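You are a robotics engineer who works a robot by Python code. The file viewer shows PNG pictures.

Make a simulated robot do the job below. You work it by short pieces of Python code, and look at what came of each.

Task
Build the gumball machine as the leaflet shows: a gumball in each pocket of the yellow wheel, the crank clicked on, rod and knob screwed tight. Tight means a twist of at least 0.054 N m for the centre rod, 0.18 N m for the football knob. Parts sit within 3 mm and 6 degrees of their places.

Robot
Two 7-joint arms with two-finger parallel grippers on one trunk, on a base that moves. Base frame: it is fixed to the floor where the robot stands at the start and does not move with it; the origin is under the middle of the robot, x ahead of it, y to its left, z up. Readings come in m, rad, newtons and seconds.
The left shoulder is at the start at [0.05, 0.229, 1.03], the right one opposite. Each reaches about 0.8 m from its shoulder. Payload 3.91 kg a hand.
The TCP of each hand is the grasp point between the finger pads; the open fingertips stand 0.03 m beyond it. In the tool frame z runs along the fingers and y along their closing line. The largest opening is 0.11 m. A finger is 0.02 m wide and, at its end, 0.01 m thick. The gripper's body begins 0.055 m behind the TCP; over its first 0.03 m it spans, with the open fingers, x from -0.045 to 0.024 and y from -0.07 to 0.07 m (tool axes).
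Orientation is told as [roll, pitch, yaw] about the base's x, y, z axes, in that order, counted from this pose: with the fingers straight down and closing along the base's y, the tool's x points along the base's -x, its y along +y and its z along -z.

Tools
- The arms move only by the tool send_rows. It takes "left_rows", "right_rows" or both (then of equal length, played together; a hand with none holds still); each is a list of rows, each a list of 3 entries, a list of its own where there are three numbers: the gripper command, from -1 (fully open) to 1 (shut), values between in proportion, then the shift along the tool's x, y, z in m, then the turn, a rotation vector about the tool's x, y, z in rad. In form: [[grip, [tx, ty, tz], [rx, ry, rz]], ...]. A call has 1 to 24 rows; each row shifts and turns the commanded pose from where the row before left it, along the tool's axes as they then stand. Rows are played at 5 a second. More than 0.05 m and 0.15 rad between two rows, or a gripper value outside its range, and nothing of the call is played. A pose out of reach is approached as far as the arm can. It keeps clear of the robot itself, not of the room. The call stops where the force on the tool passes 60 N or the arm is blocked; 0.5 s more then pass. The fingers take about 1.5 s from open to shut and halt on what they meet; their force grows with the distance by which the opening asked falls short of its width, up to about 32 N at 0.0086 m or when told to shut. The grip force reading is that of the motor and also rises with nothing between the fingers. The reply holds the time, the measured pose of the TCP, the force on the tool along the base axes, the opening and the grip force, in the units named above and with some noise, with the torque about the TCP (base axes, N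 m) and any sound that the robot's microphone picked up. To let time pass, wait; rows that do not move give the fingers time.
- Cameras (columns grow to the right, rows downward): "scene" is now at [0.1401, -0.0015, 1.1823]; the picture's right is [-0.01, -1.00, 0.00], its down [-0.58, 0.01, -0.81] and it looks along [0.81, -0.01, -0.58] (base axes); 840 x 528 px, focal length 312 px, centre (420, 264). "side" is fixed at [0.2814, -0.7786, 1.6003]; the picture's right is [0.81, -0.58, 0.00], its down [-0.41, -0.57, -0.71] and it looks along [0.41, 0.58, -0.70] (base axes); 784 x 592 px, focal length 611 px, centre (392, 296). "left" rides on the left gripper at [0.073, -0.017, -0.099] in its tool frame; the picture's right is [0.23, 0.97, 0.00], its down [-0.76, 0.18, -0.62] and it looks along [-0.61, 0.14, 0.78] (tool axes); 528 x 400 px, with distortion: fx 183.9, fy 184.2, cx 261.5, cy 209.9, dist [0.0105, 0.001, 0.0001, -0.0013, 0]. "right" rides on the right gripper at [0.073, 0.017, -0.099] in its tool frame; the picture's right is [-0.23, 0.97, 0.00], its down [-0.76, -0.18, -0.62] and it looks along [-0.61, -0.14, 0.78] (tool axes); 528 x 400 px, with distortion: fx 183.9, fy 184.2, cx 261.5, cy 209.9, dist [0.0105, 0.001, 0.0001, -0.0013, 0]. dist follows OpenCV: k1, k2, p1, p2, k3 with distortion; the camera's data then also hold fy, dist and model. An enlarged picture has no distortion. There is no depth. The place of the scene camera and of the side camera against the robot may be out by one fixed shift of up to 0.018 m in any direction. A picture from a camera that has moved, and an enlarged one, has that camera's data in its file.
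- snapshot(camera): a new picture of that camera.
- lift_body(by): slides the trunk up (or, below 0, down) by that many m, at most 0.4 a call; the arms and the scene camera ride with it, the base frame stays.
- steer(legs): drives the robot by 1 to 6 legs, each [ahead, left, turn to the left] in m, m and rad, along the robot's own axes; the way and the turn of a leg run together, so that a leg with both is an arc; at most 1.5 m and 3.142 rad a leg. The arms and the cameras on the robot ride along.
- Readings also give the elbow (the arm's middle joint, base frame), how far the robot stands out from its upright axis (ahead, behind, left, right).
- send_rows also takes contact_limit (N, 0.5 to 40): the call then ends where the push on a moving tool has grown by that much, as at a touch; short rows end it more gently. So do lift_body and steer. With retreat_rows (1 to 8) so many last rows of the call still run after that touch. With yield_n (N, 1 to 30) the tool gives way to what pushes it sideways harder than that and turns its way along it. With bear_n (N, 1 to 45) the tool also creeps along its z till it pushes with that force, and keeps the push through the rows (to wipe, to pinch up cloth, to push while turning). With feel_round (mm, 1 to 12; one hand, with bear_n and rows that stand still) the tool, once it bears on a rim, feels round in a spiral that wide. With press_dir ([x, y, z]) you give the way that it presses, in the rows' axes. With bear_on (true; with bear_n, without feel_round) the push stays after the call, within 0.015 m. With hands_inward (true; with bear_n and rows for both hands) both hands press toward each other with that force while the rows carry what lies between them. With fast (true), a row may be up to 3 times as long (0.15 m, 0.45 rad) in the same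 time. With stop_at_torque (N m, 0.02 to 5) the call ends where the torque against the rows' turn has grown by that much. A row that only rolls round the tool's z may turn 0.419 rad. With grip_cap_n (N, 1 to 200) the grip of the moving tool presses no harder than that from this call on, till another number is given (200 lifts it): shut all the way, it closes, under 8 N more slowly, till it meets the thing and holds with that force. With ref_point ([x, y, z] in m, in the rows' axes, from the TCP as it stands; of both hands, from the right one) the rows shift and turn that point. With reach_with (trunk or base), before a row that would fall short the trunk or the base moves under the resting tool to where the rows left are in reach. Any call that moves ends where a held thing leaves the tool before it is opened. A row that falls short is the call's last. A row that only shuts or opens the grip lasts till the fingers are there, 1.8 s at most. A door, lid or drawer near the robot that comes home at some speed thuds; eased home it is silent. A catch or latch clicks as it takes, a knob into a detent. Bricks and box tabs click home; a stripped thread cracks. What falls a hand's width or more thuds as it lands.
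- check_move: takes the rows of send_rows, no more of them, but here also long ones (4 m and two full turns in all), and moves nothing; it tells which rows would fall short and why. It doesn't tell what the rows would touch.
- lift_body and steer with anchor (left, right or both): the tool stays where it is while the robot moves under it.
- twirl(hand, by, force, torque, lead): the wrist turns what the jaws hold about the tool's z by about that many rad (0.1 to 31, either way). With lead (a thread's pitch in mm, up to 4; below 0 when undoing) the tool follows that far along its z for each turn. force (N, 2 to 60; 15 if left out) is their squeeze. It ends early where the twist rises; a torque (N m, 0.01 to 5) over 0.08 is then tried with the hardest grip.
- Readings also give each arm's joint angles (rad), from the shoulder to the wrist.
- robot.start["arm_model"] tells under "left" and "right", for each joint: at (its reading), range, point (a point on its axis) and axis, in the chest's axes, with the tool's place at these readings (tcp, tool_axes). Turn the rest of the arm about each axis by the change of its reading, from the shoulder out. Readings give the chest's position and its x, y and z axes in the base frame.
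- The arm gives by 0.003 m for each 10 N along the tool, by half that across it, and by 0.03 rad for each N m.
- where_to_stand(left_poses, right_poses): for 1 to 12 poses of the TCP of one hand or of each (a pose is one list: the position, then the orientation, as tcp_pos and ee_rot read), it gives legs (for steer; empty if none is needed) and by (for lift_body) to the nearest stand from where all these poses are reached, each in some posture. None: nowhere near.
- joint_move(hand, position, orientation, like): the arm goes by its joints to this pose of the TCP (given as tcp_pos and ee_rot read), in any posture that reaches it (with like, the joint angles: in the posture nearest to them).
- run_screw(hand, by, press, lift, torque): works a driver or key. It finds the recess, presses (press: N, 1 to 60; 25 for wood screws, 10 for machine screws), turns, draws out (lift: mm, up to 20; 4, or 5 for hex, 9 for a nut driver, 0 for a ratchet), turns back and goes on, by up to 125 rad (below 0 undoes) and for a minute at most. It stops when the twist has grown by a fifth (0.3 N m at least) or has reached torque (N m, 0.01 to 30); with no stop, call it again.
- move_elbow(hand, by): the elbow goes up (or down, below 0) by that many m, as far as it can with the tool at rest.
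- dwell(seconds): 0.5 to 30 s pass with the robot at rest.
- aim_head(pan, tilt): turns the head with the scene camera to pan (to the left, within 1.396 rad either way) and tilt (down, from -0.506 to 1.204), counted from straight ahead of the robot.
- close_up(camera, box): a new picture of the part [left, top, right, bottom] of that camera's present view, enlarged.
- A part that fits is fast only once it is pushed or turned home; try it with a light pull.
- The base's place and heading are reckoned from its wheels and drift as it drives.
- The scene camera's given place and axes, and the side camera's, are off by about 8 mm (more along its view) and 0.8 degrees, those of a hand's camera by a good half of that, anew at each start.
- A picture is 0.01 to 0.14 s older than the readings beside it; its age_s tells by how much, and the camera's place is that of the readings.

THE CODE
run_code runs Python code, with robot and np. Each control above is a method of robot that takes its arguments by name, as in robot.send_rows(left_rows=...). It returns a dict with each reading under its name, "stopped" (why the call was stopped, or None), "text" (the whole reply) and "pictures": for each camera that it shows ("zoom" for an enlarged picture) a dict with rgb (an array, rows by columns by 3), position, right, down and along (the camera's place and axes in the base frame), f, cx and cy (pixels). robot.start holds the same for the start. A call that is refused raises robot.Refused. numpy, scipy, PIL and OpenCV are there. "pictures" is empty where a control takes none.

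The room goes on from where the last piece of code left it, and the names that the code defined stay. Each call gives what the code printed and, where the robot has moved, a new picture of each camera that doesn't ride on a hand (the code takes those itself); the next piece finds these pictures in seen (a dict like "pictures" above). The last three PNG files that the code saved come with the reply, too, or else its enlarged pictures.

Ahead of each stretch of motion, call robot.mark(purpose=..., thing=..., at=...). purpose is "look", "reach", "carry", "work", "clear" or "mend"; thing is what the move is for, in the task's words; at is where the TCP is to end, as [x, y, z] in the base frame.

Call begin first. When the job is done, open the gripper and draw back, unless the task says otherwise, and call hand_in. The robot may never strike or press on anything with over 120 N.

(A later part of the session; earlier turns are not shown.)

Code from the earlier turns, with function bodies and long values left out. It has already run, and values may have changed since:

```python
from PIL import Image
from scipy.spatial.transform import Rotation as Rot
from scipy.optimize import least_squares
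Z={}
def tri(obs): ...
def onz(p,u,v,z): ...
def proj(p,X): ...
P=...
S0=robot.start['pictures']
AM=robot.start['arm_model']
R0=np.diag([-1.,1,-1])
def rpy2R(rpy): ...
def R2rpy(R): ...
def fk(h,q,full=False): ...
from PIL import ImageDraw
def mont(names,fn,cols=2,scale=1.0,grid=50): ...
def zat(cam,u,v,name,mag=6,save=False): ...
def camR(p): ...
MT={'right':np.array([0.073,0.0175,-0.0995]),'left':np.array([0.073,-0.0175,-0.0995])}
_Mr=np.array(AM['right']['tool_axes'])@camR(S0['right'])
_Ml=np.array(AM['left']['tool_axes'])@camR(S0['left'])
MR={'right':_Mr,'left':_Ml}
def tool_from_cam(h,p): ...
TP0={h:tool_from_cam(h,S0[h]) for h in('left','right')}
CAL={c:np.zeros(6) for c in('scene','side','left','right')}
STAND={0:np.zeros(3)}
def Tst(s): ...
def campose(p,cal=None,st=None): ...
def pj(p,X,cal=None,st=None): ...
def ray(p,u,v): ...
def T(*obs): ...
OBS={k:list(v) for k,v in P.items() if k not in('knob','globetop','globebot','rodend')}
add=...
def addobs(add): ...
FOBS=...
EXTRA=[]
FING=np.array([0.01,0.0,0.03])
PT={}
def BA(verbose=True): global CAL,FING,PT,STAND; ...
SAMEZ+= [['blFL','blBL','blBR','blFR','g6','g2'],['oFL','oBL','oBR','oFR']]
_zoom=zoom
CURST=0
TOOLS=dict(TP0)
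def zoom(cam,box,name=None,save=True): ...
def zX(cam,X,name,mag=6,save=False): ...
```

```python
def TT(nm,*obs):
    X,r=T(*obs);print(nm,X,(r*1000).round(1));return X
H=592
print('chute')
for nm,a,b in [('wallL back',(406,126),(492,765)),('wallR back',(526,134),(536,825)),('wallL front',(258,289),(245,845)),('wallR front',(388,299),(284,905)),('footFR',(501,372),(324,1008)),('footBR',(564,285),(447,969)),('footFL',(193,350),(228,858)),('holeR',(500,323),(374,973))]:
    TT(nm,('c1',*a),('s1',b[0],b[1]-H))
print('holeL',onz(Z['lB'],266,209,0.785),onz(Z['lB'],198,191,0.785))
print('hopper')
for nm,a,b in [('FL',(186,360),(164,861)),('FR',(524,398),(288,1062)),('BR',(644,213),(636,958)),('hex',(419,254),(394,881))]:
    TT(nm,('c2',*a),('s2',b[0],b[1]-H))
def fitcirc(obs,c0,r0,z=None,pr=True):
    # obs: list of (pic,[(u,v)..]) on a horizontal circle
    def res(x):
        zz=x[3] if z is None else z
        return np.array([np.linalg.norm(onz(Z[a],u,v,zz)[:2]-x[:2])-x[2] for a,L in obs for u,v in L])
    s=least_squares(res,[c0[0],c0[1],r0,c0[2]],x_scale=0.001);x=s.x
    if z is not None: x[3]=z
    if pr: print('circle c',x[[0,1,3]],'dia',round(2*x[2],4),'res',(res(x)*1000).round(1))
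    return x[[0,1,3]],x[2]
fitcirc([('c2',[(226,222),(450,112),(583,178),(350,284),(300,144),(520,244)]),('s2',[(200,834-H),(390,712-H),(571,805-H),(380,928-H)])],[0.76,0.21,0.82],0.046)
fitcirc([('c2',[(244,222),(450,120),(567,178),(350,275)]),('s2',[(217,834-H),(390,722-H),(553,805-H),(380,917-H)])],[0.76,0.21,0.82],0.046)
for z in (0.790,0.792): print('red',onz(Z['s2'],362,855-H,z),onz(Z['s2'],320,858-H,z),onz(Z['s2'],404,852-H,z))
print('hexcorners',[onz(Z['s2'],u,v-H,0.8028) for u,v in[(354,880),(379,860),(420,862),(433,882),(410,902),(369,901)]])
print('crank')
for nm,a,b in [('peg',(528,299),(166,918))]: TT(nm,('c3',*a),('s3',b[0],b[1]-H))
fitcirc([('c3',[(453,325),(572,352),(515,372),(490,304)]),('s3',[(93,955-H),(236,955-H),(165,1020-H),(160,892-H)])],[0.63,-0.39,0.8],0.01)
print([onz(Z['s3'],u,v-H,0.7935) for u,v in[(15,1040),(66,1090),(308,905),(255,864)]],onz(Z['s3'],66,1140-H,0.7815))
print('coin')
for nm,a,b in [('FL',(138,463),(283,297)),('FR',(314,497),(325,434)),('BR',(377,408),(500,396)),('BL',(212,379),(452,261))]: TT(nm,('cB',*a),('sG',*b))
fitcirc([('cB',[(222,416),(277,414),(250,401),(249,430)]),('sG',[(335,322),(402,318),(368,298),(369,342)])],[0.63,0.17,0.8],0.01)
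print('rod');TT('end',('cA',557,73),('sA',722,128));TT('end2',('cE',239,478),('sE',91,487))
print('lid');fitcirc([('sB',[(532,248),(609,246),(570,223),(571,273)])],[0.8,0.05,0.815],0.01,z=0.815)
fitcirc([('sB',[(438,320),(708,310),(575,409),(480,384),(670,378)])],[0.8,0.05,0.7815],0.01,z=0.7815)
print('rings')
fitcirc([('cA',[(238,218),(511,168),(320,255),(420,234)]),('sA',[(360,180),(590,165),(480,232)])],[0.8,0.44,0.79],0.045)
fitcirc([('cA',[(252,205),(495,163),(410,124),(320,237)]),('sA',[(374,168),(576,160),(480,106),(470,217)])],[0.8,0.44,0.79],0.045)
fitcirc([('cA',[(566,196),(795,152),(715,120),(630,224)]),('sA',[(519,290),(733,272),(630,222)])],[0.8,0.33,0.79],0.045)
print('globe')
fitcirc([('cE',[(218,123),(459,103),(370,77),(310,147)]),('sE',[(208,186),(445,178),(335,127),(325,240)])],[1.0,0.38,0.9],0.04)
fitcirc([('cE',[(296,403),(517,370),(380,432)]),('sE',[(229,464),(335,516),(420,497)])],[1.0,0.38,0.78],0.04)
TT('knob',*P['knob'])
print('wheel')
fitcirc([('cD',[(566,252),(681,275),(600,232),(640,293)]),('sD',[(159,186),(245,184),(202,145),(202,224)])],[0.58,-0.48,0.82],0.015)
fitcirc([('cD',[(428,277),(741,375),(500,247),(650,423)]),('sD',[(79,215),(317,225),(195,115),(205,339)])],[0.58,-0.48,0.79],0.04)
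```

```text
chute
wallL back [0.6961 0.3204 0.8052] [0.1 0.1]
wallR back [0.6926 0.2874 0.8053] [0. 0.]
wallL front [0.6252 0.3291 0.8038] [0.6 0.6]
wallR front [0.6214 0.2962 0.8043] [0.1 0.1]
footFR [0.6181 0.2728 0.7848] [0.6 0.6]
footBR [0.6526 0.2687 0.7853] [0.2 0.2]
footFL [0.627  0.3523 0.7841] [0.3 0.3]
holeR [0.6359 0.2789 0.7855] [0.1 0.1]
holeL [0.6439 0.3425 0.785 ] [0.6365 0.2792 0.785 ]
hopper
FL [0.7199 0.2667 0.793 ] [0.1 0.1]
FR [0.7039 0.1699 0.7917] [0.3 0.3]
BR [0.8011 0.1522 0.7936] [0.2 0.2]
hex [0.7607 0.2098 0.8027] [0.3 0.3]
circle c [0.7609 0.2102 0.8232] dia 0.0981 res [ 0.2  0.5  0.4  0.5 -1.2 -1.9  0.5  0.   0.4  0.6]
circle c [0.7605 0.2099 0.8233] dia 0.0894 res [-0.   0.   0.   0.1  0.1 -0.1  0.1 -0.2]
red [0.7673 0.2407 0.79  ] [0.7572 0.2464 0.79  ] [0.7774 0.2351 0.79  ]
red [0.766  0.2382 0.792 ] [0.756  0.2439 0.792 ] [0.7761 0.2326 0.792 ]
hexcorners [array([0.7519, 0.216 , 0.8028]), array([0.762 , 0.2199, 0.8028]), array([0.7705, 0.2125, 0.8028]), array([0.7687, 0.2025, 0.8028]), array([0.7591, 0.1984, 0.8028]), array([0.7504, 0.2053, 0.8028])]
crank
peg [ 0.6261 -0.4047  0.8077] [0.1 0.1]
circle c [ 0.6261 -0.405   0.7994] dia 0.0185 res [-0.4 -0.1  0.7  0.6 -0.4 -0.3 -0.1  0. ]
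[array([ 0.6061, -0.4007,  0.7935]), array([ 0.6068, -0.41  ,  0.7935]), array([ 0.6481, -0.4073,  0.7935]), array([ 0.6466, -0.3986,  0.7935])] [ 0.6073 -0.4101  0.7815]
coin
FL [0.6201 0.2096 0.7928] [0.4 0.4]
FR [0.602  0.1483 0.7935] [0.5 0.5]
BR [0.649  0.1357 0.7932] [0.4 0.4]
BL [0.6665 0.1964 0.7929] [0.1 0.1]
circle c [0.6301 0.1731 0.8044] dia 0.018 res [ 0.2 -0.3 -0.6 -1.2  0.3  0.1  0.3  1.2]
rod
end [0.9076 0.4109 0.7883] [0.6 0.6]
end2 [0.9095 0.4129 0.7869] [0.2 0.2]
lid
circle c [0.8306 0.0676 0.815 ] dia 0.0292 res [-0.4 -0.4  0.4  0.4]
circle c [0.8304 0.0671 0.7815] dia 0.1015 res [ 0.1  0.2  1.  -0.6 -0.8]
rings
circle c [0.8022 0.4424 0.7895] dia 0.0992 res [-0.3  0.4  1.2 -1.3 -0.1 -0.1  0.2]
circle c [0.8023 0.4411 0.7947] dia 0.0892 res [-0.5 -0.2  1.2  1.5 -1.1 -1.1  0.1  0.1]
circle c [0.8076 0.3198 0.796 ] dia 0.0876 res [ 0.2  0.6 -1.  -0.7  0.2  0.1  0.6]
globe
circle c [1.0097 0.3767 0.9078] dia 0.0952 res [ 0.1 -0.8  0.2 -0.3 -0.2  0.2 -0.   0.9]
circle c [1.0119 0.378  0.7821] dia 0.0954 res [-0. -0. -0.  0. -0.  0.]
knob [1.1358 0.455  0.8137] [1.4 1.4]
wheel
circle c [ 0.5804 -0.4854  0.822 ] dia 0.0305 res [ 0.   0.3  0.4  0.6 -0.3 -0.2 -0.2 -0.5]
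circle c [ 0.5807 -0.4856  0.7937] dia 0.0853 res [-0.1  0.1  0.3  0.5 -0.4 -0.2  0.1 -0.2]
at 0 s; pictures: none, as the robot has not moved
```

```python
def tool(az,tilt,flip=False):
    """fingers point toward azimuth az (deg), tilt deg from straight down; camera on the outer/lower side unless flip"""
    R=Rot.from_euler('z',az,degrees=True).as_matrix()@Rot.from_euler('y',-tilt,degrees=True).as_matrix()@R0
    return R@np.diag([-1.,-1,1]) if flip else R
LIM=np.array(AM['left']['range'])
def _rot(a,t):
    K=np.array([[0,-a[2],a[1]],[a[2],0,-a[0]],[-a[1],a[0],0]]);return np.eye(3)+np.sin(t)*K+(1-np.cos(t))*K@K
ZP={h:fk(h,np.zeros(7),True) for h in AM}
def fk2(h,q):
    T0,Rt0,P0,A0=ZP[h];R=np.eye(3);t=np.zeros(3);pts=np.zeros((7,3));axs=np.zeros((7,3))
    for i in range(7):
        pts[i]=R@P0[i]+t;axs[i]=R@A0[i];Ri=_rot(A0[i],q[i]);t=R@(P0[i]-Ri@P0[i])+t;R=R@Ri
    return R@T0+t,R@Rt0,pts,axs
def ik(h,p,R,q,it=60,null=0.3):
    q=q.copy();mid=LIM.mean(1);half=(LIM[:,1]-LIM[:,0])/2
    for k in range(it):
        t,Rt,pts,axs=fk2(h,q);e=np.r_[p-t,0.3*Rot.from_matrix(R@Rt.T).as_rotvec()]
        J=np.vstack([np.cross(axs,t-pts).T,0.3*axs.T]);Ji=J.T@np.linalg.inv(J@J.T+1e-4*np.eye(6))
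        dq=Ji@e
        if k<it-12: dq+=(np.eye(7)-Ji@J)@(-null*((q-mid)/half)**5)
        n=np.abs(dq).max()
        if n>0.4: dq*=0.4/n
        q=np.clip(q+dq,LIM[:,0]+0.01,LIM[:,1]-0.01)
    t,Rt,pts,axs=fk2(h,q)
    return q,np.linalg.norm(np.r_[p-t,0.3*Rot.from_matrix(R@Rt.T).as_rotvec()]),pts
def bodyclear(pts):
    # crude trunk: box x +-0.11, y +-0.15 below the shoulders
    L=[pts[3]+(pts[5]-pts[3])*s for s in np.linspace(0,1,5)]
    return min(np.hypot(max(abs(p[0])-0.11,0),max(abs(p[1])-0.14,0)) for p in L)-0.055
rng=np.random.default_rng(0)
def best(h,p,R,st,n=8,allsol=False):
    A=Rot.from_euler('z',st[2],degrees=True).as_matrix();pc=A.T@(np.array(p)-np.array([st[0],st[1],st[3]]));Rc=A.T@R;out=[]
    for k in range(n):
        q0=np.array([0.3,0.5,0,1.4,0,0,0])+rng.uniform(-1,1,7)*np.array([.5,.5,.8,.5,2.4,1.2,2.6])
        q,e,pts=ik(h,pc,Rc,q0,40)
        if e<1e-3 and bodyclear(pts)>0: out.append((min((q-LIM[:,0]).min(),(LIM[:,1]-q).min()),q,A@pts[3]+np.array([st[0],st[1],st[3]])))
    out.sort(key=lambda o:-o[0])
    return out if allsol else (out[0] if out else None)
M=np.array([0.6734,-0.1134])
poses={'chute pick':('left',[0.655,0.309,0.818],tool(-7,0)),'chute place':('left',[0.615,-0.113,0.83],tool(0,0)),
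'rod pick camtip':('left',[0.889,0.285,0.814],tool(81,0)),'rod pick other':('left',[0.889,0.285,0.814],tool(-99,0)),
'rod place -70 camup':('left',[0.67,-0.10,0.94],tool(-70,90,True)),'rod twirl':('right',[*M,1.075],tool(0,0)),
'body pickA':('left',[0.694,0.088,0.87],tool(-106.6,25)),'body highA':('left',[0.64,-0.113,1.19],tool(0,25)),'body placeA':('left',[0.64,-0.113,0.88],tool(0,25)),
'body pickC':('right',[0.645,0.068,0.87],tool(-16.6,25)),'body highC':('right',[0.673,-0.15,1.19],tool(90,25)),'body placeC':('right',[0.673,-0.15,0.88],tool(90,25)),
'coin R':('right',[0.58,-0.113,0.86],tool(0,90,True)),'coin L':('left',[0.58,-0.113,0.86],tool(0,90,True))}
import time
for st in [(0.28,0.0,0,1.03),(0.28,0.08,-10,1.03),(0.28,0.08,-10,1.13)]:
    print(st)
    for k,(h,p,R) in poses.items():
        b=best(h,p,R,st);print('  ',k,None if b is None else (round(b[0],2),b[1].round(2),b[2].round(2)))
```

```text
(0.28, 0.0, 0, 1.03)
   chute pick (np.float64(0.4), array([ 1.26,  1.26, -1.3 ,  2.11, -1.66,  1.6 , -2.43]), array([0.44, 0.52, 1.  ]))
   chute place (np.float64(0.33), array([ 1.6 , -0.07, -1.63,  1.64,  1.6 , -1.51,  1.71]), array([0.64, 0.19, 1.04]))
   rod pick camtip (np.float64(0.47), array([ 1.52,  0.56, -1.55,  0.94, -1.6 ,  1.53, -1.35]), array([0.6 , 0.38, 1.02]))
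   rod pick other (np.float64(0.51), array([ 1.56,  0.56, -1.65,  0.94, -1.53,  1.5 ,  1.79]), array([0.6 , 0.38, 1.03]))
   rod place -70 camup (np.float64(0.37), array([ 0.38,  0.14, -0.67,  2.15, -2.26,  0.79, -0.29]), array([0.46, 0.26, 0.75]))
   rod twirl (np.float64(0.22), array([ 2.21,  0.56, -1.62,  1.7 ,  2.15, -1.78,  1.19]), array([ 0.55, -0.38,  1.19]))
   body pickA (np.float64(0.63), array([ 1.55,  0.75, -1.51,  1.88, -1.27,  1.3 ,  2.37]), array([0.57, 0.43, 1.03]))
   body highA (np.float64(0.23), array([ 2.46, -0.13, -1.46,  1.18,  1.97, -1.78,  1.37]), array([0.52, 0.17, 1.27]))
   body placeA (np.float64(0.23), array([ 1.56, -0.1 , -1.5 ,  1.79,  1.16, -1.77,  1.84]), array([0.64, 0.18, 1.03]))
   body pickC (np.float64(0.36), array([ 1.84, -0.04, -1.73,  1.85,  1.42, -1.58,  2.18]), array([ 0.63, -0.2 ,  1.11]))
   body highC (np.float64(0.16), array([ 2.16,  0.71, -1.29,  1.48,  2.29, -1.85, -0.46]), array([ 0.53, -0.42,  1.17]))
   body placeC (np.float64(0.43), array([ 1.63,  1.02, -1.56,  2.08,  1.85, -1.23, -0.54]), array([ 0.51, -0.48,  1.04]))
   coin R None
   coin L None
(0.28, 0.08, -10, 1.03)
   chute pick (np.float64(0.22), array([ 0.75,  1.23, -0.74,  2.3 ,  1.41, -1.76,  0.99]), array([0.51, 0.57, 0.96]))
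   chute place (np.float64(0.27), array([ 1.62, -0.13, -1.65,  1.48,  1.63, -1.49,  1.78]), array([0.66, 0.18, 1.04]))
   rod pick camtip (np.float64(0.54), array([ 1.6 ,  0.75, -1.7 ,  1.23, -1.51,  1.47, -1.08]), array([0.64, 0.45, 1.03]))
   rod pick other (np.float64(0.44), array([ 1.47,  0.76, -1.48,  1.23,  1.49, -1.57, -1.08]), array([0.64, 0.45, 1.01]))
   rod place -70 camup (np.float64(0.4), array([ 1.06,  0.47, -1.38,  2.12, -0.11, -0.55, -1.92]), array([0.64, 0.37, 0.89]))
   rod twirl (np.float64(0.24), array([ 2.22,  0.55, -1.69,  1.61, -1.  ,  1.77, -2.23]), array([ 0.48, -0.33,  1.2 ]))
   body pickA (np.float64(0.55), array([ 1.3 ,  0.73, -1.2 ,  1.96,  1.66, -1.43, -0.49]), array([0.64, 0.45, 0.97]))
   body highA (np.float64(0.15), array([ 2.45, -0.26, -1.52,  0.95,  1.95, -1.83,  1.41]), array([0.54, 0.17, 1.26]))
   body placeA (np.float64(0.21), array([ 1.84, -0.19, -1.72,  1.61,  1.43, -1.53,  1.97]), array([0.64, 0.17, 1.11]))
   body pickC (np.float64(0.45), array([ 1.82,  0.05, -1.72,  1.97,  1.36, -1.54,  2.04]), array([ 0.59, -0.2 ,  1.1 ]))
   body highC (np.float64(0.18), array([ 2.3 ,  0.64, -1.62,  1.28, -0.7 ,  1.83,  2.3 ]), array([ 0.45, -0.36,  1.2 ]))
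   body placeC (np.float64(0.54), array([ 1.36,  0.91, -1.23,  1.88, -1.33,  1.46,  2.35]), array([ 0.45, -0.42,  0.99]))
   coin R None
   coin L None
(0.28, 0.08, -10, 1.13)
   chute pick (np.float64(0.31), array([ 0.31,  1.08, -0.58,  2.2 ,  1.07, -1.67,  0.87]), array([0.48, 0.55, 0.99]))
   chute place (np.float64(0.26), array([ 1.38, -0.15, -1.73,  1.41, -1.74,  1.42, -1.38]), array([0.65, 0.18, 1.07]))
   rod pick camtip (np.float64(0.6), array([ 1.26,  0.7 , -1.44,  1.14, -1.75,  1.41, -1.12]), array([0.64, 0.44, 1.06]))
   rod pick other (np.float64(0.64), array([ 1.31,  0.71, -1.53,  1.14, -1.7 ,  1.37,  2.03]), array([0.64, 0.44, 1.07]))
   rod place -70 camup (np.float64(0.55), array([ 0.82,  0.46, -1.42,  1.96, -0.56, -0.38, -1.72]), array([0.6 , 0.38, 0.94]))
   rod twirl (np.float64(0.35), array([ 1.98,  0.62, -1.64,  1.81,  1.93, -1.65,  1.02]), array([ 0.5 , -0.36,  1.23]))
   body pickA (np.float64(0.59), array([ 0.97,  0.69, -1.12,  1.92,  1.4 , -1.39, -0.6 ]), array([0.61, 0.44, 1.  ]))
   body highA (np.float64(0.23), array([ 2.28, -0.17, -1.54,  1.31,  1.83, -1.69,  1.65]), array([0.58, 0.18, 1.33]))
   body placeA (np.float64(0.23), array([ 1.35, -0.17, -1.63,  1.58,  0.94, -1.7 ,  1.9 ]), array([0.65, 0.17, 1.06]))
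   body pickC (np.float64(0.42), array([ 1.59,  0.02, -1.88,  1.93, -2.05,  1.49, -1.03]), array([ 0.6 , -0.19,  1.13]))
   body highC (np.float64(0.45), array([ 2.26,  0.79, -1.79,  1.59, -0.73,  1.56,  2.26]), array([ 0.43, -0.39,  1.28]))
   body placeC (np.float64(0.63), array([ 1.05,  0.88, -1.16,  1.85,  1.59, -1.37, -0.88]), array([ 0.43, -0.41,  1.03]))
   coin R None
   coin L None
at 0 s; pictures: none, as the robot has not moved
```

```python
poses={'chute pick':('left',[0.655,0.309,0.818],tool(-7,0)),'chute place':('left',[0.615,-0.113,0.83],tool(0,0)),
'rod pick':('left',[0.889,0.285,0.814],tool(81,0)),
'rod place':('left',[0.67,-0.10,0.94],tool(-70,90,True)),'rod twirl':('right',[*M,1.08],tool(0,0)),'knob twirl':('right',[*M,1.15],tool(0,0)),
'body pick':('left',[0.694,0.088,0.87],tool(-106.6,25)),'body high':('left',[0.635,-0.113,1.20],tool(0,25)),'body place':('left',[0.635,-0.113,0.88],tool(0,25)),
'coin pick R':('right',[0.63,0.173,0.825],tool(-16,0)),'coin R':('right',[0.58,-0.113,0.86],tool(0,90)),
'crank pick':('right',[0.626,-0.405,0.83],tool(0,0)),'crank L':('left',[0.57,-0.113,0.865],tool(0,55)),
'hop pick':('left',[0.76,0.22,0.825],tool(-130,40)),'hop high':('left',[0.665,-0.108,1.16],tool(-30,40)),
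'wheel pick':('right',[0.57,-0.48,0.83],tool(-20,40)),'wheel high':('right',[0.665,-0.118,1.16],tool(30,40)),
'ball':('left',[0.66,0.46,0.82],tool(0,30)),'ball far':('left',[0.69,-0.08,0.93],tool(-120,30)),
'ring2':('left',[0.79,0.44,0.81],tool(0,40)),'globe':('left',[1.0,0.377,0.92],tool(0,25)),'globe high':('left',[*M,1.26],tool(-40,25)),'lid':('left',[0.83,0.067,0.83],tool(0,0))}
t0=time.time()
sts=[(0.2,0.1,-30,1.08),(0.22,0.08,-20,1.08),(0.18,0.1,-40,1.08),(0.22,0.12,-30,1.08),(0.2,0.05,-25,1.08)]
print(sts)
for k,(h,p,R) in poses.items():
    row=[]
    for st in sts:
        b=best(h,p,R,st,n=5);row.append('   --------    ' if b is None else '%.2f y%5.2f z%.2f'%(b[0],b[2][1],b[2][2]))
    print('%-12s'%k,' | '.join(row))
print(time.time()-t0)
pl=dict(S0['left']);pl['cam']='left';pl['stand']=0
print('cabinet floor corner',onz(pl,531/1.5,91/1.5,0),onz(pl,425/1.5,35/1.5,0),onz(pl,520/1.5,120/1.5,0))
```

```text
[(0.2, 0.1, -30, 1.08), (0.22, 0.08, -20, 1.08), (0.18, 0.1, -40, 1.08), (0.22, 0.12, -30, 1.08), (0.2, 0.05, -25, 1.08)]
chute pick   0.30 y 0.55 z1.00 | 0.34 y 0.55 z1.04 | 0.29 y 0.49 z1.20 | 0.22 y 0.57 z1.00 | 0.38 y 0.52 z1.00
chute place  0.58 y 0.18 z1.06 | 0.46 y 0.19 z1.03 | 0.49 y 0.18 z1.04 | 0.50 y 0.18 z1.04 | 0.57 y 0.18 z1.06
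rod pick     0.58 y 0.43 z1.05 | 0.57 y 0.42 z1.04 | 0.56 y 0.11 z1.04 | 0.52 y 0.45 z1.03 | 0.43 y 0.13 z1.05
rod place    0.44 y 0.27 z0.78 | 0.48 y 0.28 z0.79 | 0.35 y 0.37 z0.99 | 0.43 y 0.38 z0.94 | 0.41 y 0.37 z0.99
rod twirl    0.22 y-0.22 z1.20 | 0.29 y-0.29 z1.22 |    --------     | 0.25 y-0.23 z1.21 | 0.23 y-0.26 z1.20
knob twirl   0.06 y-0.17 z1.22 | 0.15 y-0.26 z1.25 |    --------     | 0.10 y-0.19 z1.23 | 0.09 y-0.22 z1.23
body pick    0.57 y 0.44 z0.99 | 0.60 y 0.44 z0.99 | 0.51 y 0.43 z0.98 | 0.52 y 0.45 z1.00 | 0.60 y 0.43 z1.05
body high    0.21 y 0.18 z1.29 | 0.20 y 0.18 z1.29 | 0.17 y 0.18 z1.29 | 0.26 y 0.18 z1.31 | 0.29 y 0.18 z1.31
body place   0.38 y 0.17 z1.09 | 0.44 y 0.17 z1.13 | 0.25 y 0.17 z1.05 |    --------     | 0.55 y 0.16 z1.14
coin pick R     --------     |    --------     |    --------     |    --------     |    --------    
coin R       0.43 y-0.17 z0.77 | 0.27 y-0.33 z0.83 | 0.59 y-0.20 z0.79 | 0.37 y-0.26 z0.81 | 0.39 y-0.31 z0.80
crank pick   0.43 y-0.35 z1.02 | 0.26 y-0.41 z0.98 |    --------     | 0.47 y-0.35 z1.03 | 0.32 y-0.42 z0.99
crank L         --------     |    --------     | 0.30 y 0.04 z1.17 | 0.15 y 0.07 z1.15 | 0.11 y 0.08 z1.10
hop pick     0.40 y 0.47 z0.99 | 0.41 y 0.46 z0.99 | 0.62 y 0.46 z1.07 | 0.65 y 0.50 z1.04 | 0.41 y 0.44 z1.01
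hop high     0.45 y 0.24 z1.24 | 0.47 y 0.24 z1.24 | 0.37 y 0.23 z1.23 |    --------     | 0.48 y 0.24 z1.24
wheel pick   0.97 y-0.42 z0.99 | 0.69 y-0.41 z0.91 | 1.03 y-0.40 z1.01 | 0.97 y-0.39 z0.97 | 0.73 y-0.47 z0.96
wheel high   0.60 y-0.33 z1.15 | 0.76 y-0.38 z1.20 | 0.40 y-0.28 z1.17 | 0.61 y-0.33 z1.15 | 0.65 y-0.37 z1.17
ball         0.25 y 0.47 z0.85 | 0.27 y 0.43 z0.81 | 0.30 y 0.43 z0.84 | 0.15 y 0.48 z0.84 | 0.38 y 0.43 z0.84
ball far     0.69 y 0.29 z1.05 | 0.80 y 0.29 z1.09 | 0.77 y 0.30 z1.07 | 0.54 y 0.30 z1.08 | 0.66 y 0.29 z1.07
ring2        0.55 y 0.49 z0.86 | 0.59 y 0.50 z0.87 | 0.49 y 0.50 z1.19 | 0.45 y 0.43 z0.80 | 0.68 y 0.46 z0.87
globe        0.69 y 0.22 z1.10 | 0.65 y 0.41 z1.04 | 0.65 y 0.41 z1.04 | 0.52 y 0.44 z1.00 | 0.57 y 0.26 z1.04
globe high   0.29 y 0.20 z1.29 | 0.27 y 0.19 z1.28 | 0.23 y 0.20 z1.28 | 0.25 y 0.20 z1.28 | 0.38 y 0.20 z1.30
lid          0.54 y 0.32 z1.05 | 0.47 y 0.31 z1.03 | 0.52 y 0.32 z1.05 | 0.55 y 0.33 z1.05 | 0.45 y 0.30 z1.03
17.11382508277893
cabinet floor corner [0.208  0.7272 0.    ] [0.1627 0.3513 0.    ] [0.2864 0.7318 0.    ]
at 0 s; pictures: none, as the robot has not moved
```

```python
p=zoom('side',[0,190,260,490],'sK',False);im=Image.fromarray(p['rgb']);d=ImageDraw.Draw(im)
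for c in [(0.163,0.351),(0.208,0.727)]:
    for z in np.arange(0,1.11,0.1):
        u,v=pj(p,np.array([*c,z]));d.ellipse([u-2,v-2,u+2,v+2],fill=(255,0,0));d.text((u+3,v),'%.1f'%z,fill=(255,0,0))
im.save('a.png')
p=zoom('left',[240,0,528,150],'lK',False);im=Image.fromarray(p['rgb']).resize((1056,p['rgb'].shape[0]*2));d=ImageDraw.Draw(im)
for c in [(0.163,0.351),(0.208,0.727)]:
    for z in np.arange(0,1.01,0.1):
        u,v=2*pj(p,np.array([*c,z]));d.ellipse([u-2,v-2,u+2,v+2],fill=(255,0,0));d.text((u+3,v),'%.1f'%z,fill=(255,0,0))
im.save('b.png')
```

```text
at 0 s; pictures: a.png, b.png
```

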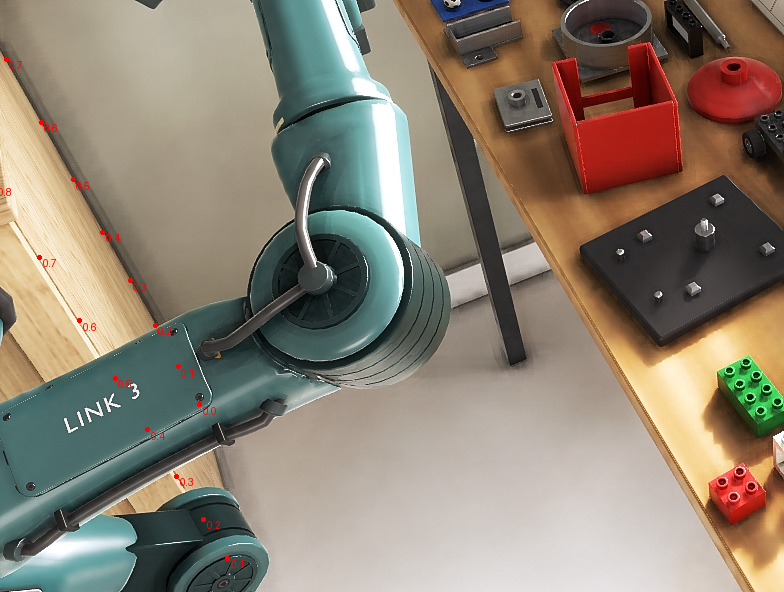

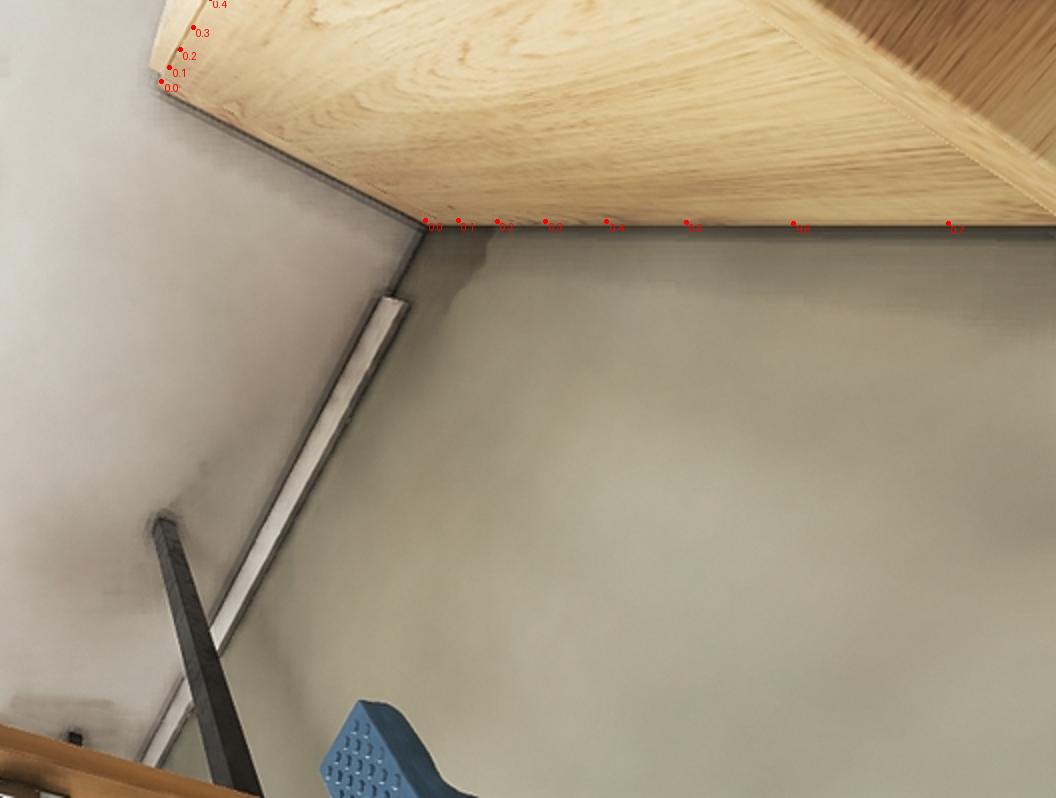

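```python
RD=dict(robot.start); GR={'left':-1.0,'right':-1.0}; LOG=[]
def g_of(op): return float(np.clip(1-2*op/0.11,-1,1))
def rdpose(h): return np.array(RD[h+'_tcp_pos']),rpy2R(RD[h+'_ee_rot'])
def campose_tool(h):
    p=robot.snapshot(camera=h)['pictures'][h];return tool_from_cam(h,p)
def upd(r,show=True,hands=('left','right')):
    RD.update({k:v for k,v in r.items() if k not in('pictures',)})
    for h in('left','right'):
        TOOLS[h]=campose_tool(h)
        if h+'_tcp_pos' in r: LOG.append((h,rdpose(h),TOOLS[h]))
    if show:
        skip=('_tcp_pos','_ee_rot','_wrist','_opening','_grip_force','_joint','_elbow','trunk travel','robot x','stands out','chest ','head pan','time_s')
        ex=[l for l in r['text'].split('\n') if not any(s in l.split(':')[0] for s in skip)]
        print('t',r.get('time_s'),'stopped:',r['stopped'],'|',' | '.join(ex))
        for h in hands:
            if h+'_tcp_pos' in r: print(' ',h,'W',cur(h)[0],'rd',r[h+'_tcp_pos'],r[h+'_ee_rot'],'F',r[h+'_wrist_force'],'T',r[h+'_wrist_torque'],'op',r[h+'_opening'],r[h+'_grip_force'],'\n     q',r[h+'_joint angles'],'elb',r[h+'_elbow'])
    return r
def cur(h):
    """tool pose in the world frame"""
    p,R=TOOLS[h];A,t=Tst(STAND[CURST]);return A@p+t,A@R
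def path(start,g0,wps,win=2.0):
    """wps: dicts p,R,g (opening cmd),v (m/row),w (rad/row),n (min rows)"""
    p,R=start;g=g0;ts=[0];Ps=[p];Qs=[Rot.from_matrix(R).as_quat()];Gs=[g]
    for w in wps:
        p1=np.array(w.get('p',p),float);R1=w.get('R',R);g1=w.get('g',g)
        rv=Rot.from_matrix(R.T@R1).as_rotvec()
        d=max(np.linalg.norm(p1-p)/w.get('v',0.042),np.linalg.norm(rv)/w.get('w',0.135),w.get('n',0.01))
        k=max(2,int(d*10));t0=ts[-1]
        for s in np.linspace(0,1,k+1)[1:]:
            q=Rot.from_matrix(R@Rot.from_rotvec(rv*s).as_matrix()).as_quat()
            if q@Qs[-1]<0:q=-q
            ts.append(t0+d*s);Ps.append(p+(p1-p)*s);Qs.append(q);Gs.append(g+(g1-g)*s)
        p,R,g=p1,R1,g1
    ts=np.array(ts);Y=np.c_[Ps,Qs,Gs];tot=ts[-1]+win;n=max(1,int(np.ceil(tot-1e-6)))
    out=[]
    for i in range(1,n+1):
        tt=i*tot/n-np.linspace(0,win,21)
        y=np.array([np.interp(tt,ts,Y[:,j]).mean() for j in range(8)])
        out.append((y[:3],Rot.from_quat(y[3:7]).as_matrix(),float(np.clip(y[7],-1,1))))
    return out
def torows(start,poses):
    p,R=start;rows=[]
    for p1,R1,g in poses:
        rows.append([round(g,4),[round(float(x),6) for x in R.T@(p1-p)],[round(float(x),6) for x in Rot.from_matrix(R.T@R1).as_rotvec()]]);p,R=p1,R1
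    return rows
def mkrows(left=None,right=None,win=2.0):
    rows={}
    for h,w in(('left',left),('right',right)):
        if w: s=cur(h);rows[h]=torows(s,path(s,GR[h],w,win))
    n=max(len(r) for r in rows.values())
    for h in rows: rows[h]+= [[rows[h][-1][0],[0,0,0],[0,0,0]]]*(n-len(rows[h]))
    return rows,n
def chk(left=None,right=None,win=2.0):
    rows,n=mkrows(left,right,win);r=robot.check_move(**{h+'_rows':v[:24] for h,v in rows.items()});print(n,'rows:',r['text']);return r
def go(left=None,right=None,win=2.0,**kw):
    rows,n=mkrows(left,right,win);k=int(np.ceil(n/24));m=int(np.ceil(n/k))
    for i in range(k):
        part={h+'_rows':v[i*m:(i+1)*m] for h,v in rows.items()}
        r=robot.send_rows(**part,**kw)
        for h in rows: GR[h]=part[h+'_rows'][-1][0]
        if r['stopped'] or i==k-1: break
    print(n,'rows');return upd(r,hands=tuple(rows))
def grip(h,g,n=1,**kw):
    r=robot.send_rows(**{h+'_rows':[[g,[0,0,0],[0,0,0]]]*n},**kw);GR[h]=g;return upd(r,hands=(h,))
def mark(purpose,thing,at):
    A,t=Tst(STAND[CURST]);robot.mark(purpose=purpose,thing=thing,at=[round(float(x),4) for x in A.T@(np.array(at,float)-t)])
def newstand():
    global CURST
    s=STAND[CURST].copy();CURST+=1;STAND[CURST]=s
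mark('reach','chute',[0.655,0.309,0.82])
r=robot.lift_body(by=0.08);upd(r);print(r['chest position'],r['stands out'])
r=robot.steer(legs=[[0.27,0.0,-0.17]]);newstand();upd(r);print(r['text'])
r=robot.aim_head(pan=0.25,tilt=0.95);upd(r,False)
```

```text
t 1.6 stopped: None | 
  left W [0.381  0.3072 1.1451] rd [0.3802, 0.3065, 1.1469] [0.001, -0.002, 0.0] F [0.7, 0.8, 0.0] T [0.0, 0.02, -0.01] op 0.1098 0.1 
     q [-0.246, 2.299, 0.578, 1.812, 2.307, -1.6, 0.559] elb [0.1181, 0.4522, 1.3123]
  right W [ 0.4148 -0.0348  1.1304] rd [0.4157, -0.035, 1.1293] [-0.001, -0.001, 0.0] F [-0.4, -1.5, 0.2] T [0.01, 0.0, 0.03] op 0.1102 0.1 
     q [1.806, 0.276, -1.19, 1.55, -1.33, 2.011, -1.768] elb [0.3467, -0.294, 1.1889]
[-0.0001, 0.0006, 1.1098] [0.46, 0.295, 0.528, 0.362]
t 3.8 stopped: None | 
  left W [0.6941 0.2164 1.1462] rd [0.6935, 0.2155, 1.1456] [0.0, -0.003, -0.174] F [-0.8, 0.2, -0.9] T [0.01, 0.02, -0.01] op 0.1098 0.0 
     q [-0.246, 2.3, 0.578, 1.81, 2.307, -1.6, 0.559] elb [0.4586, 0.4035, 1.3119]
  right W [ 0.6699 -0.1279  1.1308] rd [0.67, -0.1272, 1.1295] [0.0, 0.0, -0.172] F [0.2, -0.4, -0.1] T [0.02, 0.03, -0.01] op 0.1102 0.0 
     q [1.806, 0.276, -1.189, 1.552, -1.33, 2.011, -1.768] elb [0.5546, -0.371, 1.1887]
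time_s: 3.8
left_tcp_pos: [0.6935, 0.2155, 1.1456]
left_ee_rot: [0.0, -0.003, -0.174]
left_wrist_force: [-0.8, 0.2, -0.9]
left_wrist_torque: [0.01, 0.02, -0.01]
left_opening: 0.1098
left_grip_force: 0.0
left_joint angles: [-0.246, 2.3, 0.578, 1.81, 2.307, -1.6, 0.559]
left_elbow: [0.4586, 0.4035, 1.3119]
right_tcp_pos: [0.67, -0.1272, 1.1295]
right_ee_rot: [0.0, 0.0, -0.172]
right_wrist_force: [0.2, -0.4, -0.1]
right_wrist_torque: [0.02, 0.03, -0.01]
right_opening: 0.1102
right_grip_force: 0.0
right_joint angles: [1.806, 0.276, -1.189, 1.552, -1.33, 2.011, -1.768]
right_elbow: [0.5546, -0.371, 1.1887]
trunk travel left (down, up): [-0.33, 0.173]
robot x, y, heading: [0.2679, -0.0222, -0.17]
stands out: [0.46, 0.295, 0.528, 0.362]
chest position: [0.2674, -0.0224, 1.1101]
chest axes: [[0.9853, -0.1707, -0.0003], [0.1707, 0.9853, 0.0], [0.0003, 0.0, 1.0]]
head pan, tilt: [-0.014, 0.625]
at 5 s; pictures: scene, side
```

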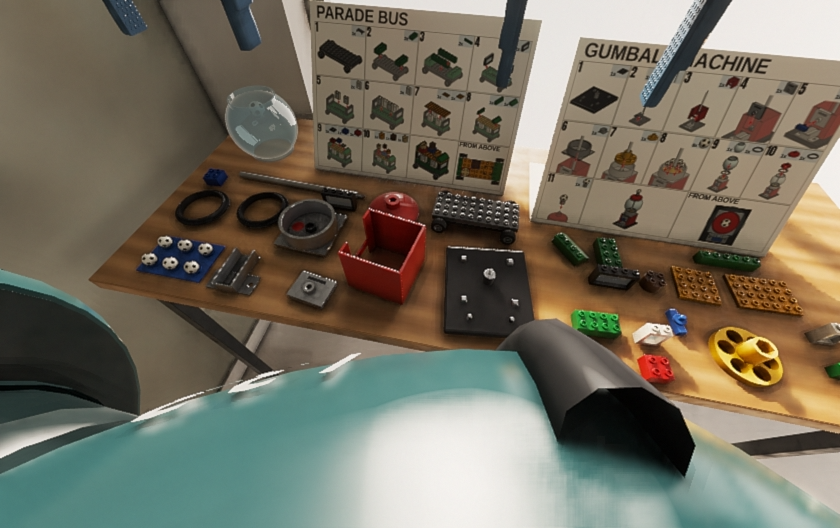

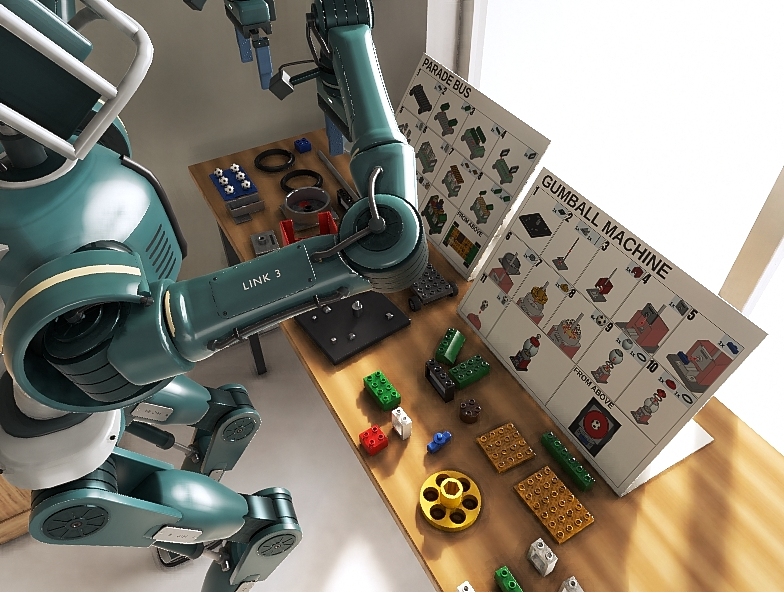

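```python
for h,(a,Ra),(b,Rb) in LOG: print(h,a,b,(b-a)*1000,R2rpy(Rb))
zX('scene',[0.66,-0.113,0.80],'c4',6);zX('scene',[0.67,0.37,0.80],'c5',5);zX('scene',[0.68,-0.56,0.80],'c6',5)
mont(['c4','c5'],'a.png',cols=1);mont(['c6'],'b.png',cols=1)
zX('right',[0.63,-0.113,0.80],'r4',5);zX('left',[0.66,0.36,0.80],'l4',4);zX('left',[0.62,0.1,0.82],'l5',4);zX('right',[0.6,-0.45,0.80],'r5',4);mont(['r4','l4','l5','r5'],'c.png')
```

```text
left [0.3802 0.3065 1.1469] [0.381  0.3072 1.1451] [ 0.832   0.6616 -1.7718] [-0.0012 -0.0021 -0.0016]
right [ 0.4157 -0.035   1.1293] [ 0.4148 -0.0348  1.1304] [-0.8543  0.2277  1.1287] [-0.0005 -0.0003  0.0011]
left [0.6935 0.2155 1.1456] [0.6941 0.2164 1.1462] [0.6015 0.9373 0.6177] [ 0.0007 -0.0028 -0.1711]
right [ 0.67   -0.1272  1.1295] [ 0.6699 -0.1279  1.1308] [-0.1207 -0.6616  1.3434] [-0.0009 -0.0004 -0.171 ]
left [0.6938 0.2155 1.1458] [0.6944 0.2163 1.1463] [0.6164 0.8039 0.5273] [ 0.0004 -0.003  -0.1711]
right [ 0.6702 -0.1273  1.1297] [ 0.6702 -0.128   1.131 ] [-0.0019 -0.6686  1.2586] [-0.0008 -0.0006 -0.1712]
a.png ['c4', 'c5'] cell 840 528
b.png ['c6'] cell 840 528
c.png ['r4', 'l4', 'l5', 'r5'] cell 528 399
at 5 s; pictures: a.png, b.png, c.png
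```

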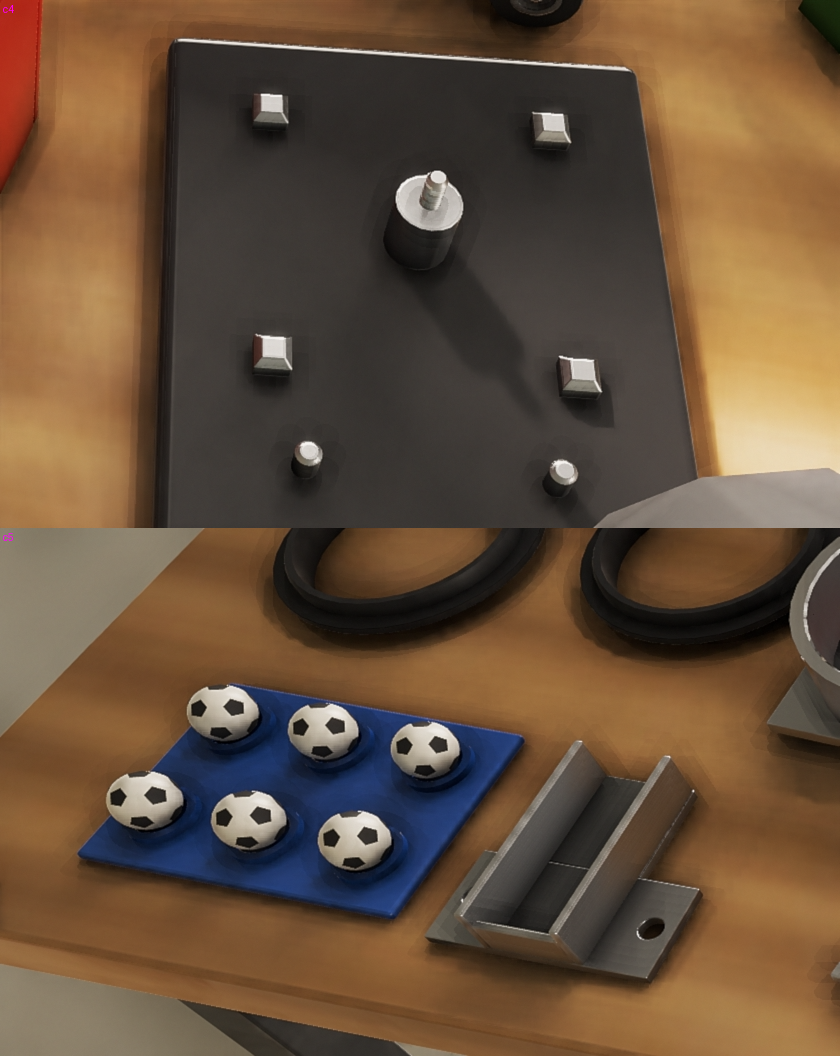

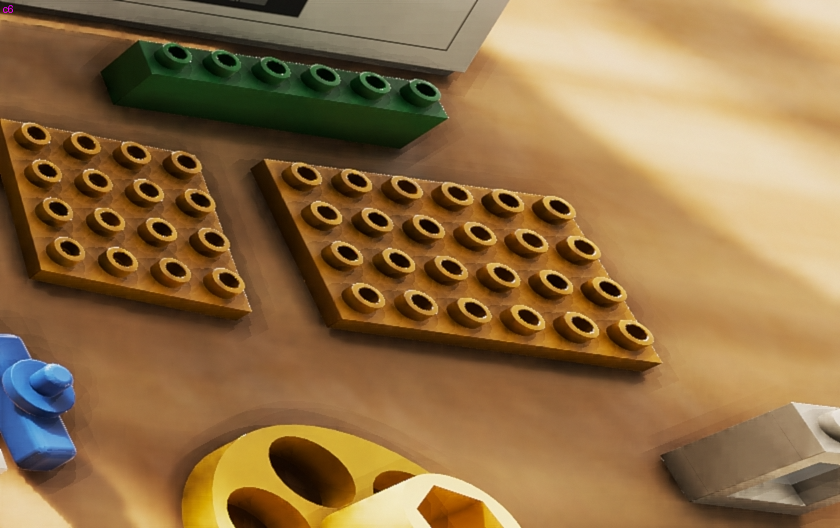

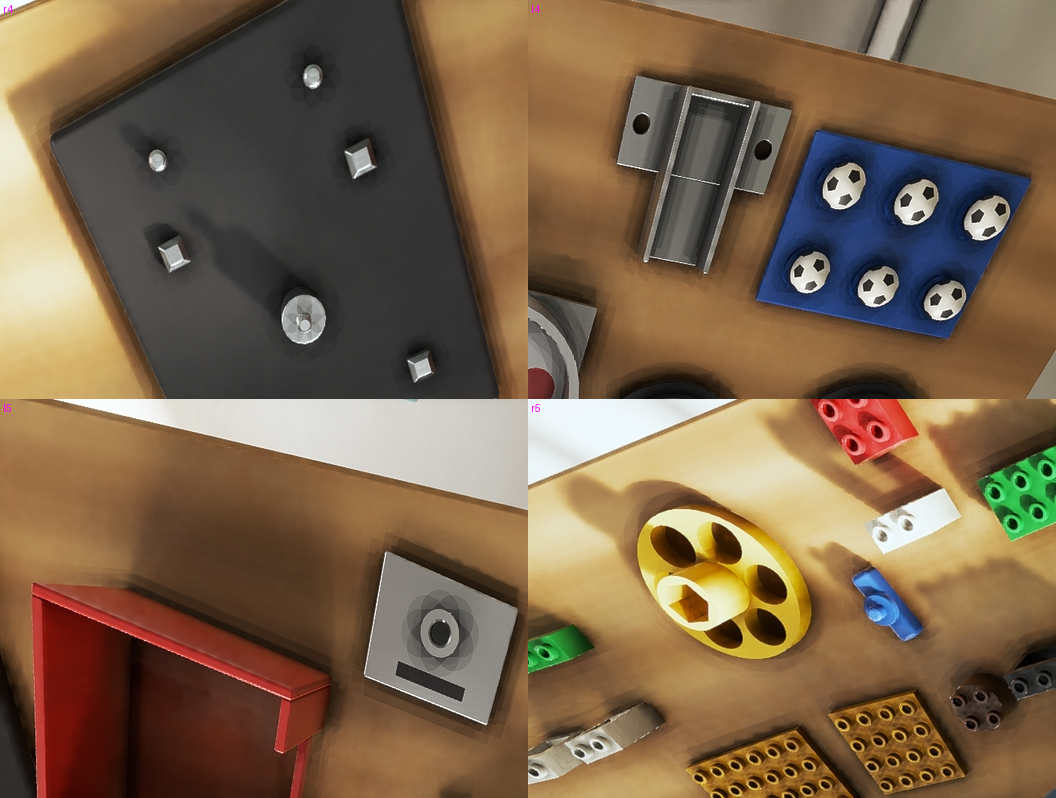

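```python
def off(d,dx,dy): return {k:(u-dx,v-dy) for k,(u,v) in d.items()}
addobs({'c4':dict(stud=(438,177),pinL=(309,452),pinR=(564,471),bFL=(274,347),bFR=(582,370),bBL=(271,104),bBR=(552,123)),
'c5':off(dict(ball1=(145,800),ball3=(355,840),ball4=(223,712),ball6=(425,750),chuteholeR=(651,928)),0,528),
'c6':dict(g6=(423,90),g2=(224,60),oBL=(304,173),oBR=(557,206),oFL=(366,295),oFR=(633,332)),
'r4':dict(stud=(304,325),pinL=(313,76),pinR=(156,161),bFL=(360,160),bFR=(173,255),bBL=(421,367)),
'l4':off(dict(chuteholeR=(641,124),chuteholeL=(763,150),ball3=(843,186),ball1=(987,217),ball6=(810,272),ball4=(945,300)),528,0),
'lB':dict(chuteholeL=(266,209)),
'l5':off(dict(boss=(439,634)),0,399),
'r5':off(dict(wheelhub=(686,602),peg=(873,611)),528,399),'c3':dict(peg=(528,299)),'s3':dict(peg=(166,918-592))})
SAMEZ.append(['chuteholeR','chuteholeL'])
BA()
```

```text
rms 0.6308278374671225 fing [ 9.5662  0.8589 28.6546]
scene [ -2.5   3.1  -6.6   6.3  10.5 -12.6] +- [0.6 0.8 0.6 1.3 1.3 0.7]
side [ 2.3  2.9 -4.3  1.  -0.3  7.8] +- [2.6 1.5 3.  1.4 2.2 1. ]
left [-3.4 -2.8  2.5 -5.9  5.6 -2.1] +- [0.3 0.6 0.8 1.6 1.5 0.9]
right [-4.3  2.5 -7.5  2.6 -5.3 -5.2] +- [0.3 0.7 0.8 1.6 1.3 1. ]
stand 1 [ 5.1847 -1.1722  0.7346] [0.7171 0.505  0.5724]
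  res pinL rA [0.  1.1]
  res bFL r4 [ 0.1 -1. ]
  res bFR rA [0.8 0.9]
  res bBL lA [-0.3  1. ]
  res ball6 lB [0.9 0.1]
  res boss l5 [-0.2 -0.9]
  res peg r5 [0.1 1.6]
stud [ 0.6789 -0.1151  0.8237] [1.2 0.6 1.6]
pinL [ 0.6067 -0.0835  0.8001] [1.  0.5 1.6]
pinR [ 0.6074 -0.1482  0.8002] [1.1 0.6 1.6]
bFL [ 0.6378 -0.0749  0.7975] [1.1 0.5 1.6]
bFR [ 0.6386 -0.1563  0.7976] [1.1 0.7 1.6]
bBL [ 0.7192 -0.074   0.7974] [1.3 0.6 1.6]
bBR [ 0.7201 -0.1554  0.7976] [1.4 0.7 1.7]
ball1 [0.667  0.4677 0.7925] [1.1 1.1 1.6]
ball3 [0.6579 0.388  0.7925] [1.1 0.9 1.6]
ball4 [0.7073 0.4632 0.7924] [1.2 1.1 1.6]
ball6 [0.698  0.3834 0.7925] [1.2 1.  1.6]
chuteholeR [0.6392 0.2816 0.7819] [1.1 0.7 1.6]
hex [0.7655 0.2117 0.7993] [1.6 1.  1.8]
rodtip [0.871  0.13   0.7842] [1.9 0.9 1.9]
boxFRtop [0.6279 0.0221 0.8684] [1.1 0.6 1.5]
boxFRbot [0.6278 0.0226 0.7782] [1.2 0.6 1.7]
boxFLtop [0.6555 0.1182 0.8684] [1.2 0.7 1.5]
boxBRtop [ 0.7224 -0.0053  0.8683] [1.4 0.6 1.5]
boxBLtop [0.7512 0.0899 0.8682] [1.4 0.7 1.5]
boss [0.6345 0.1753 0.8003] [1.1 0.6 1.6]
wheelhub [ 0.5859 -0.4924  0.8188] [1.2 1.6 1.7]
blFL [0.8851 0.4683 0.8009] [1.9 1.5 1.7]
blBL [0.9017 0.4675 0.8009] [2.  1.5 1.7]
blBR [0.9011 0.4515 0.8009] [1.9 1.5 1.7]
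blFR [0.8844 0.4519 0.8009] [1.9 1.5 1.7]
g6 [ 0.76   -0.588   0.8009] [1.8 2.  1.7]
g2 [ 0.7668 -0.5231  0.8009] [1.7 1.8 1.7]
oFL [ 0.6805 -0.5388  0.7883] [1.5 1.8 1.7]
oBL [ 0.729  -0.5426  0.7883] [1.6 1.8 1.7]
oBR [ 0.7229 -0.6236  0.7883] [1.7 2.1 1.7]
oFR [ 0.674  -0.6197  0.7882] [1.5 2.1 1.7]
chuteholeL [0.6464 0.3455 0.7819] [1.2 0.9 1.6]
peg [ 0.6322 -0.4103  0.8039] [1.3 1.3 1.7]
at 5 s; pictures: none, as the robot has not moved
```

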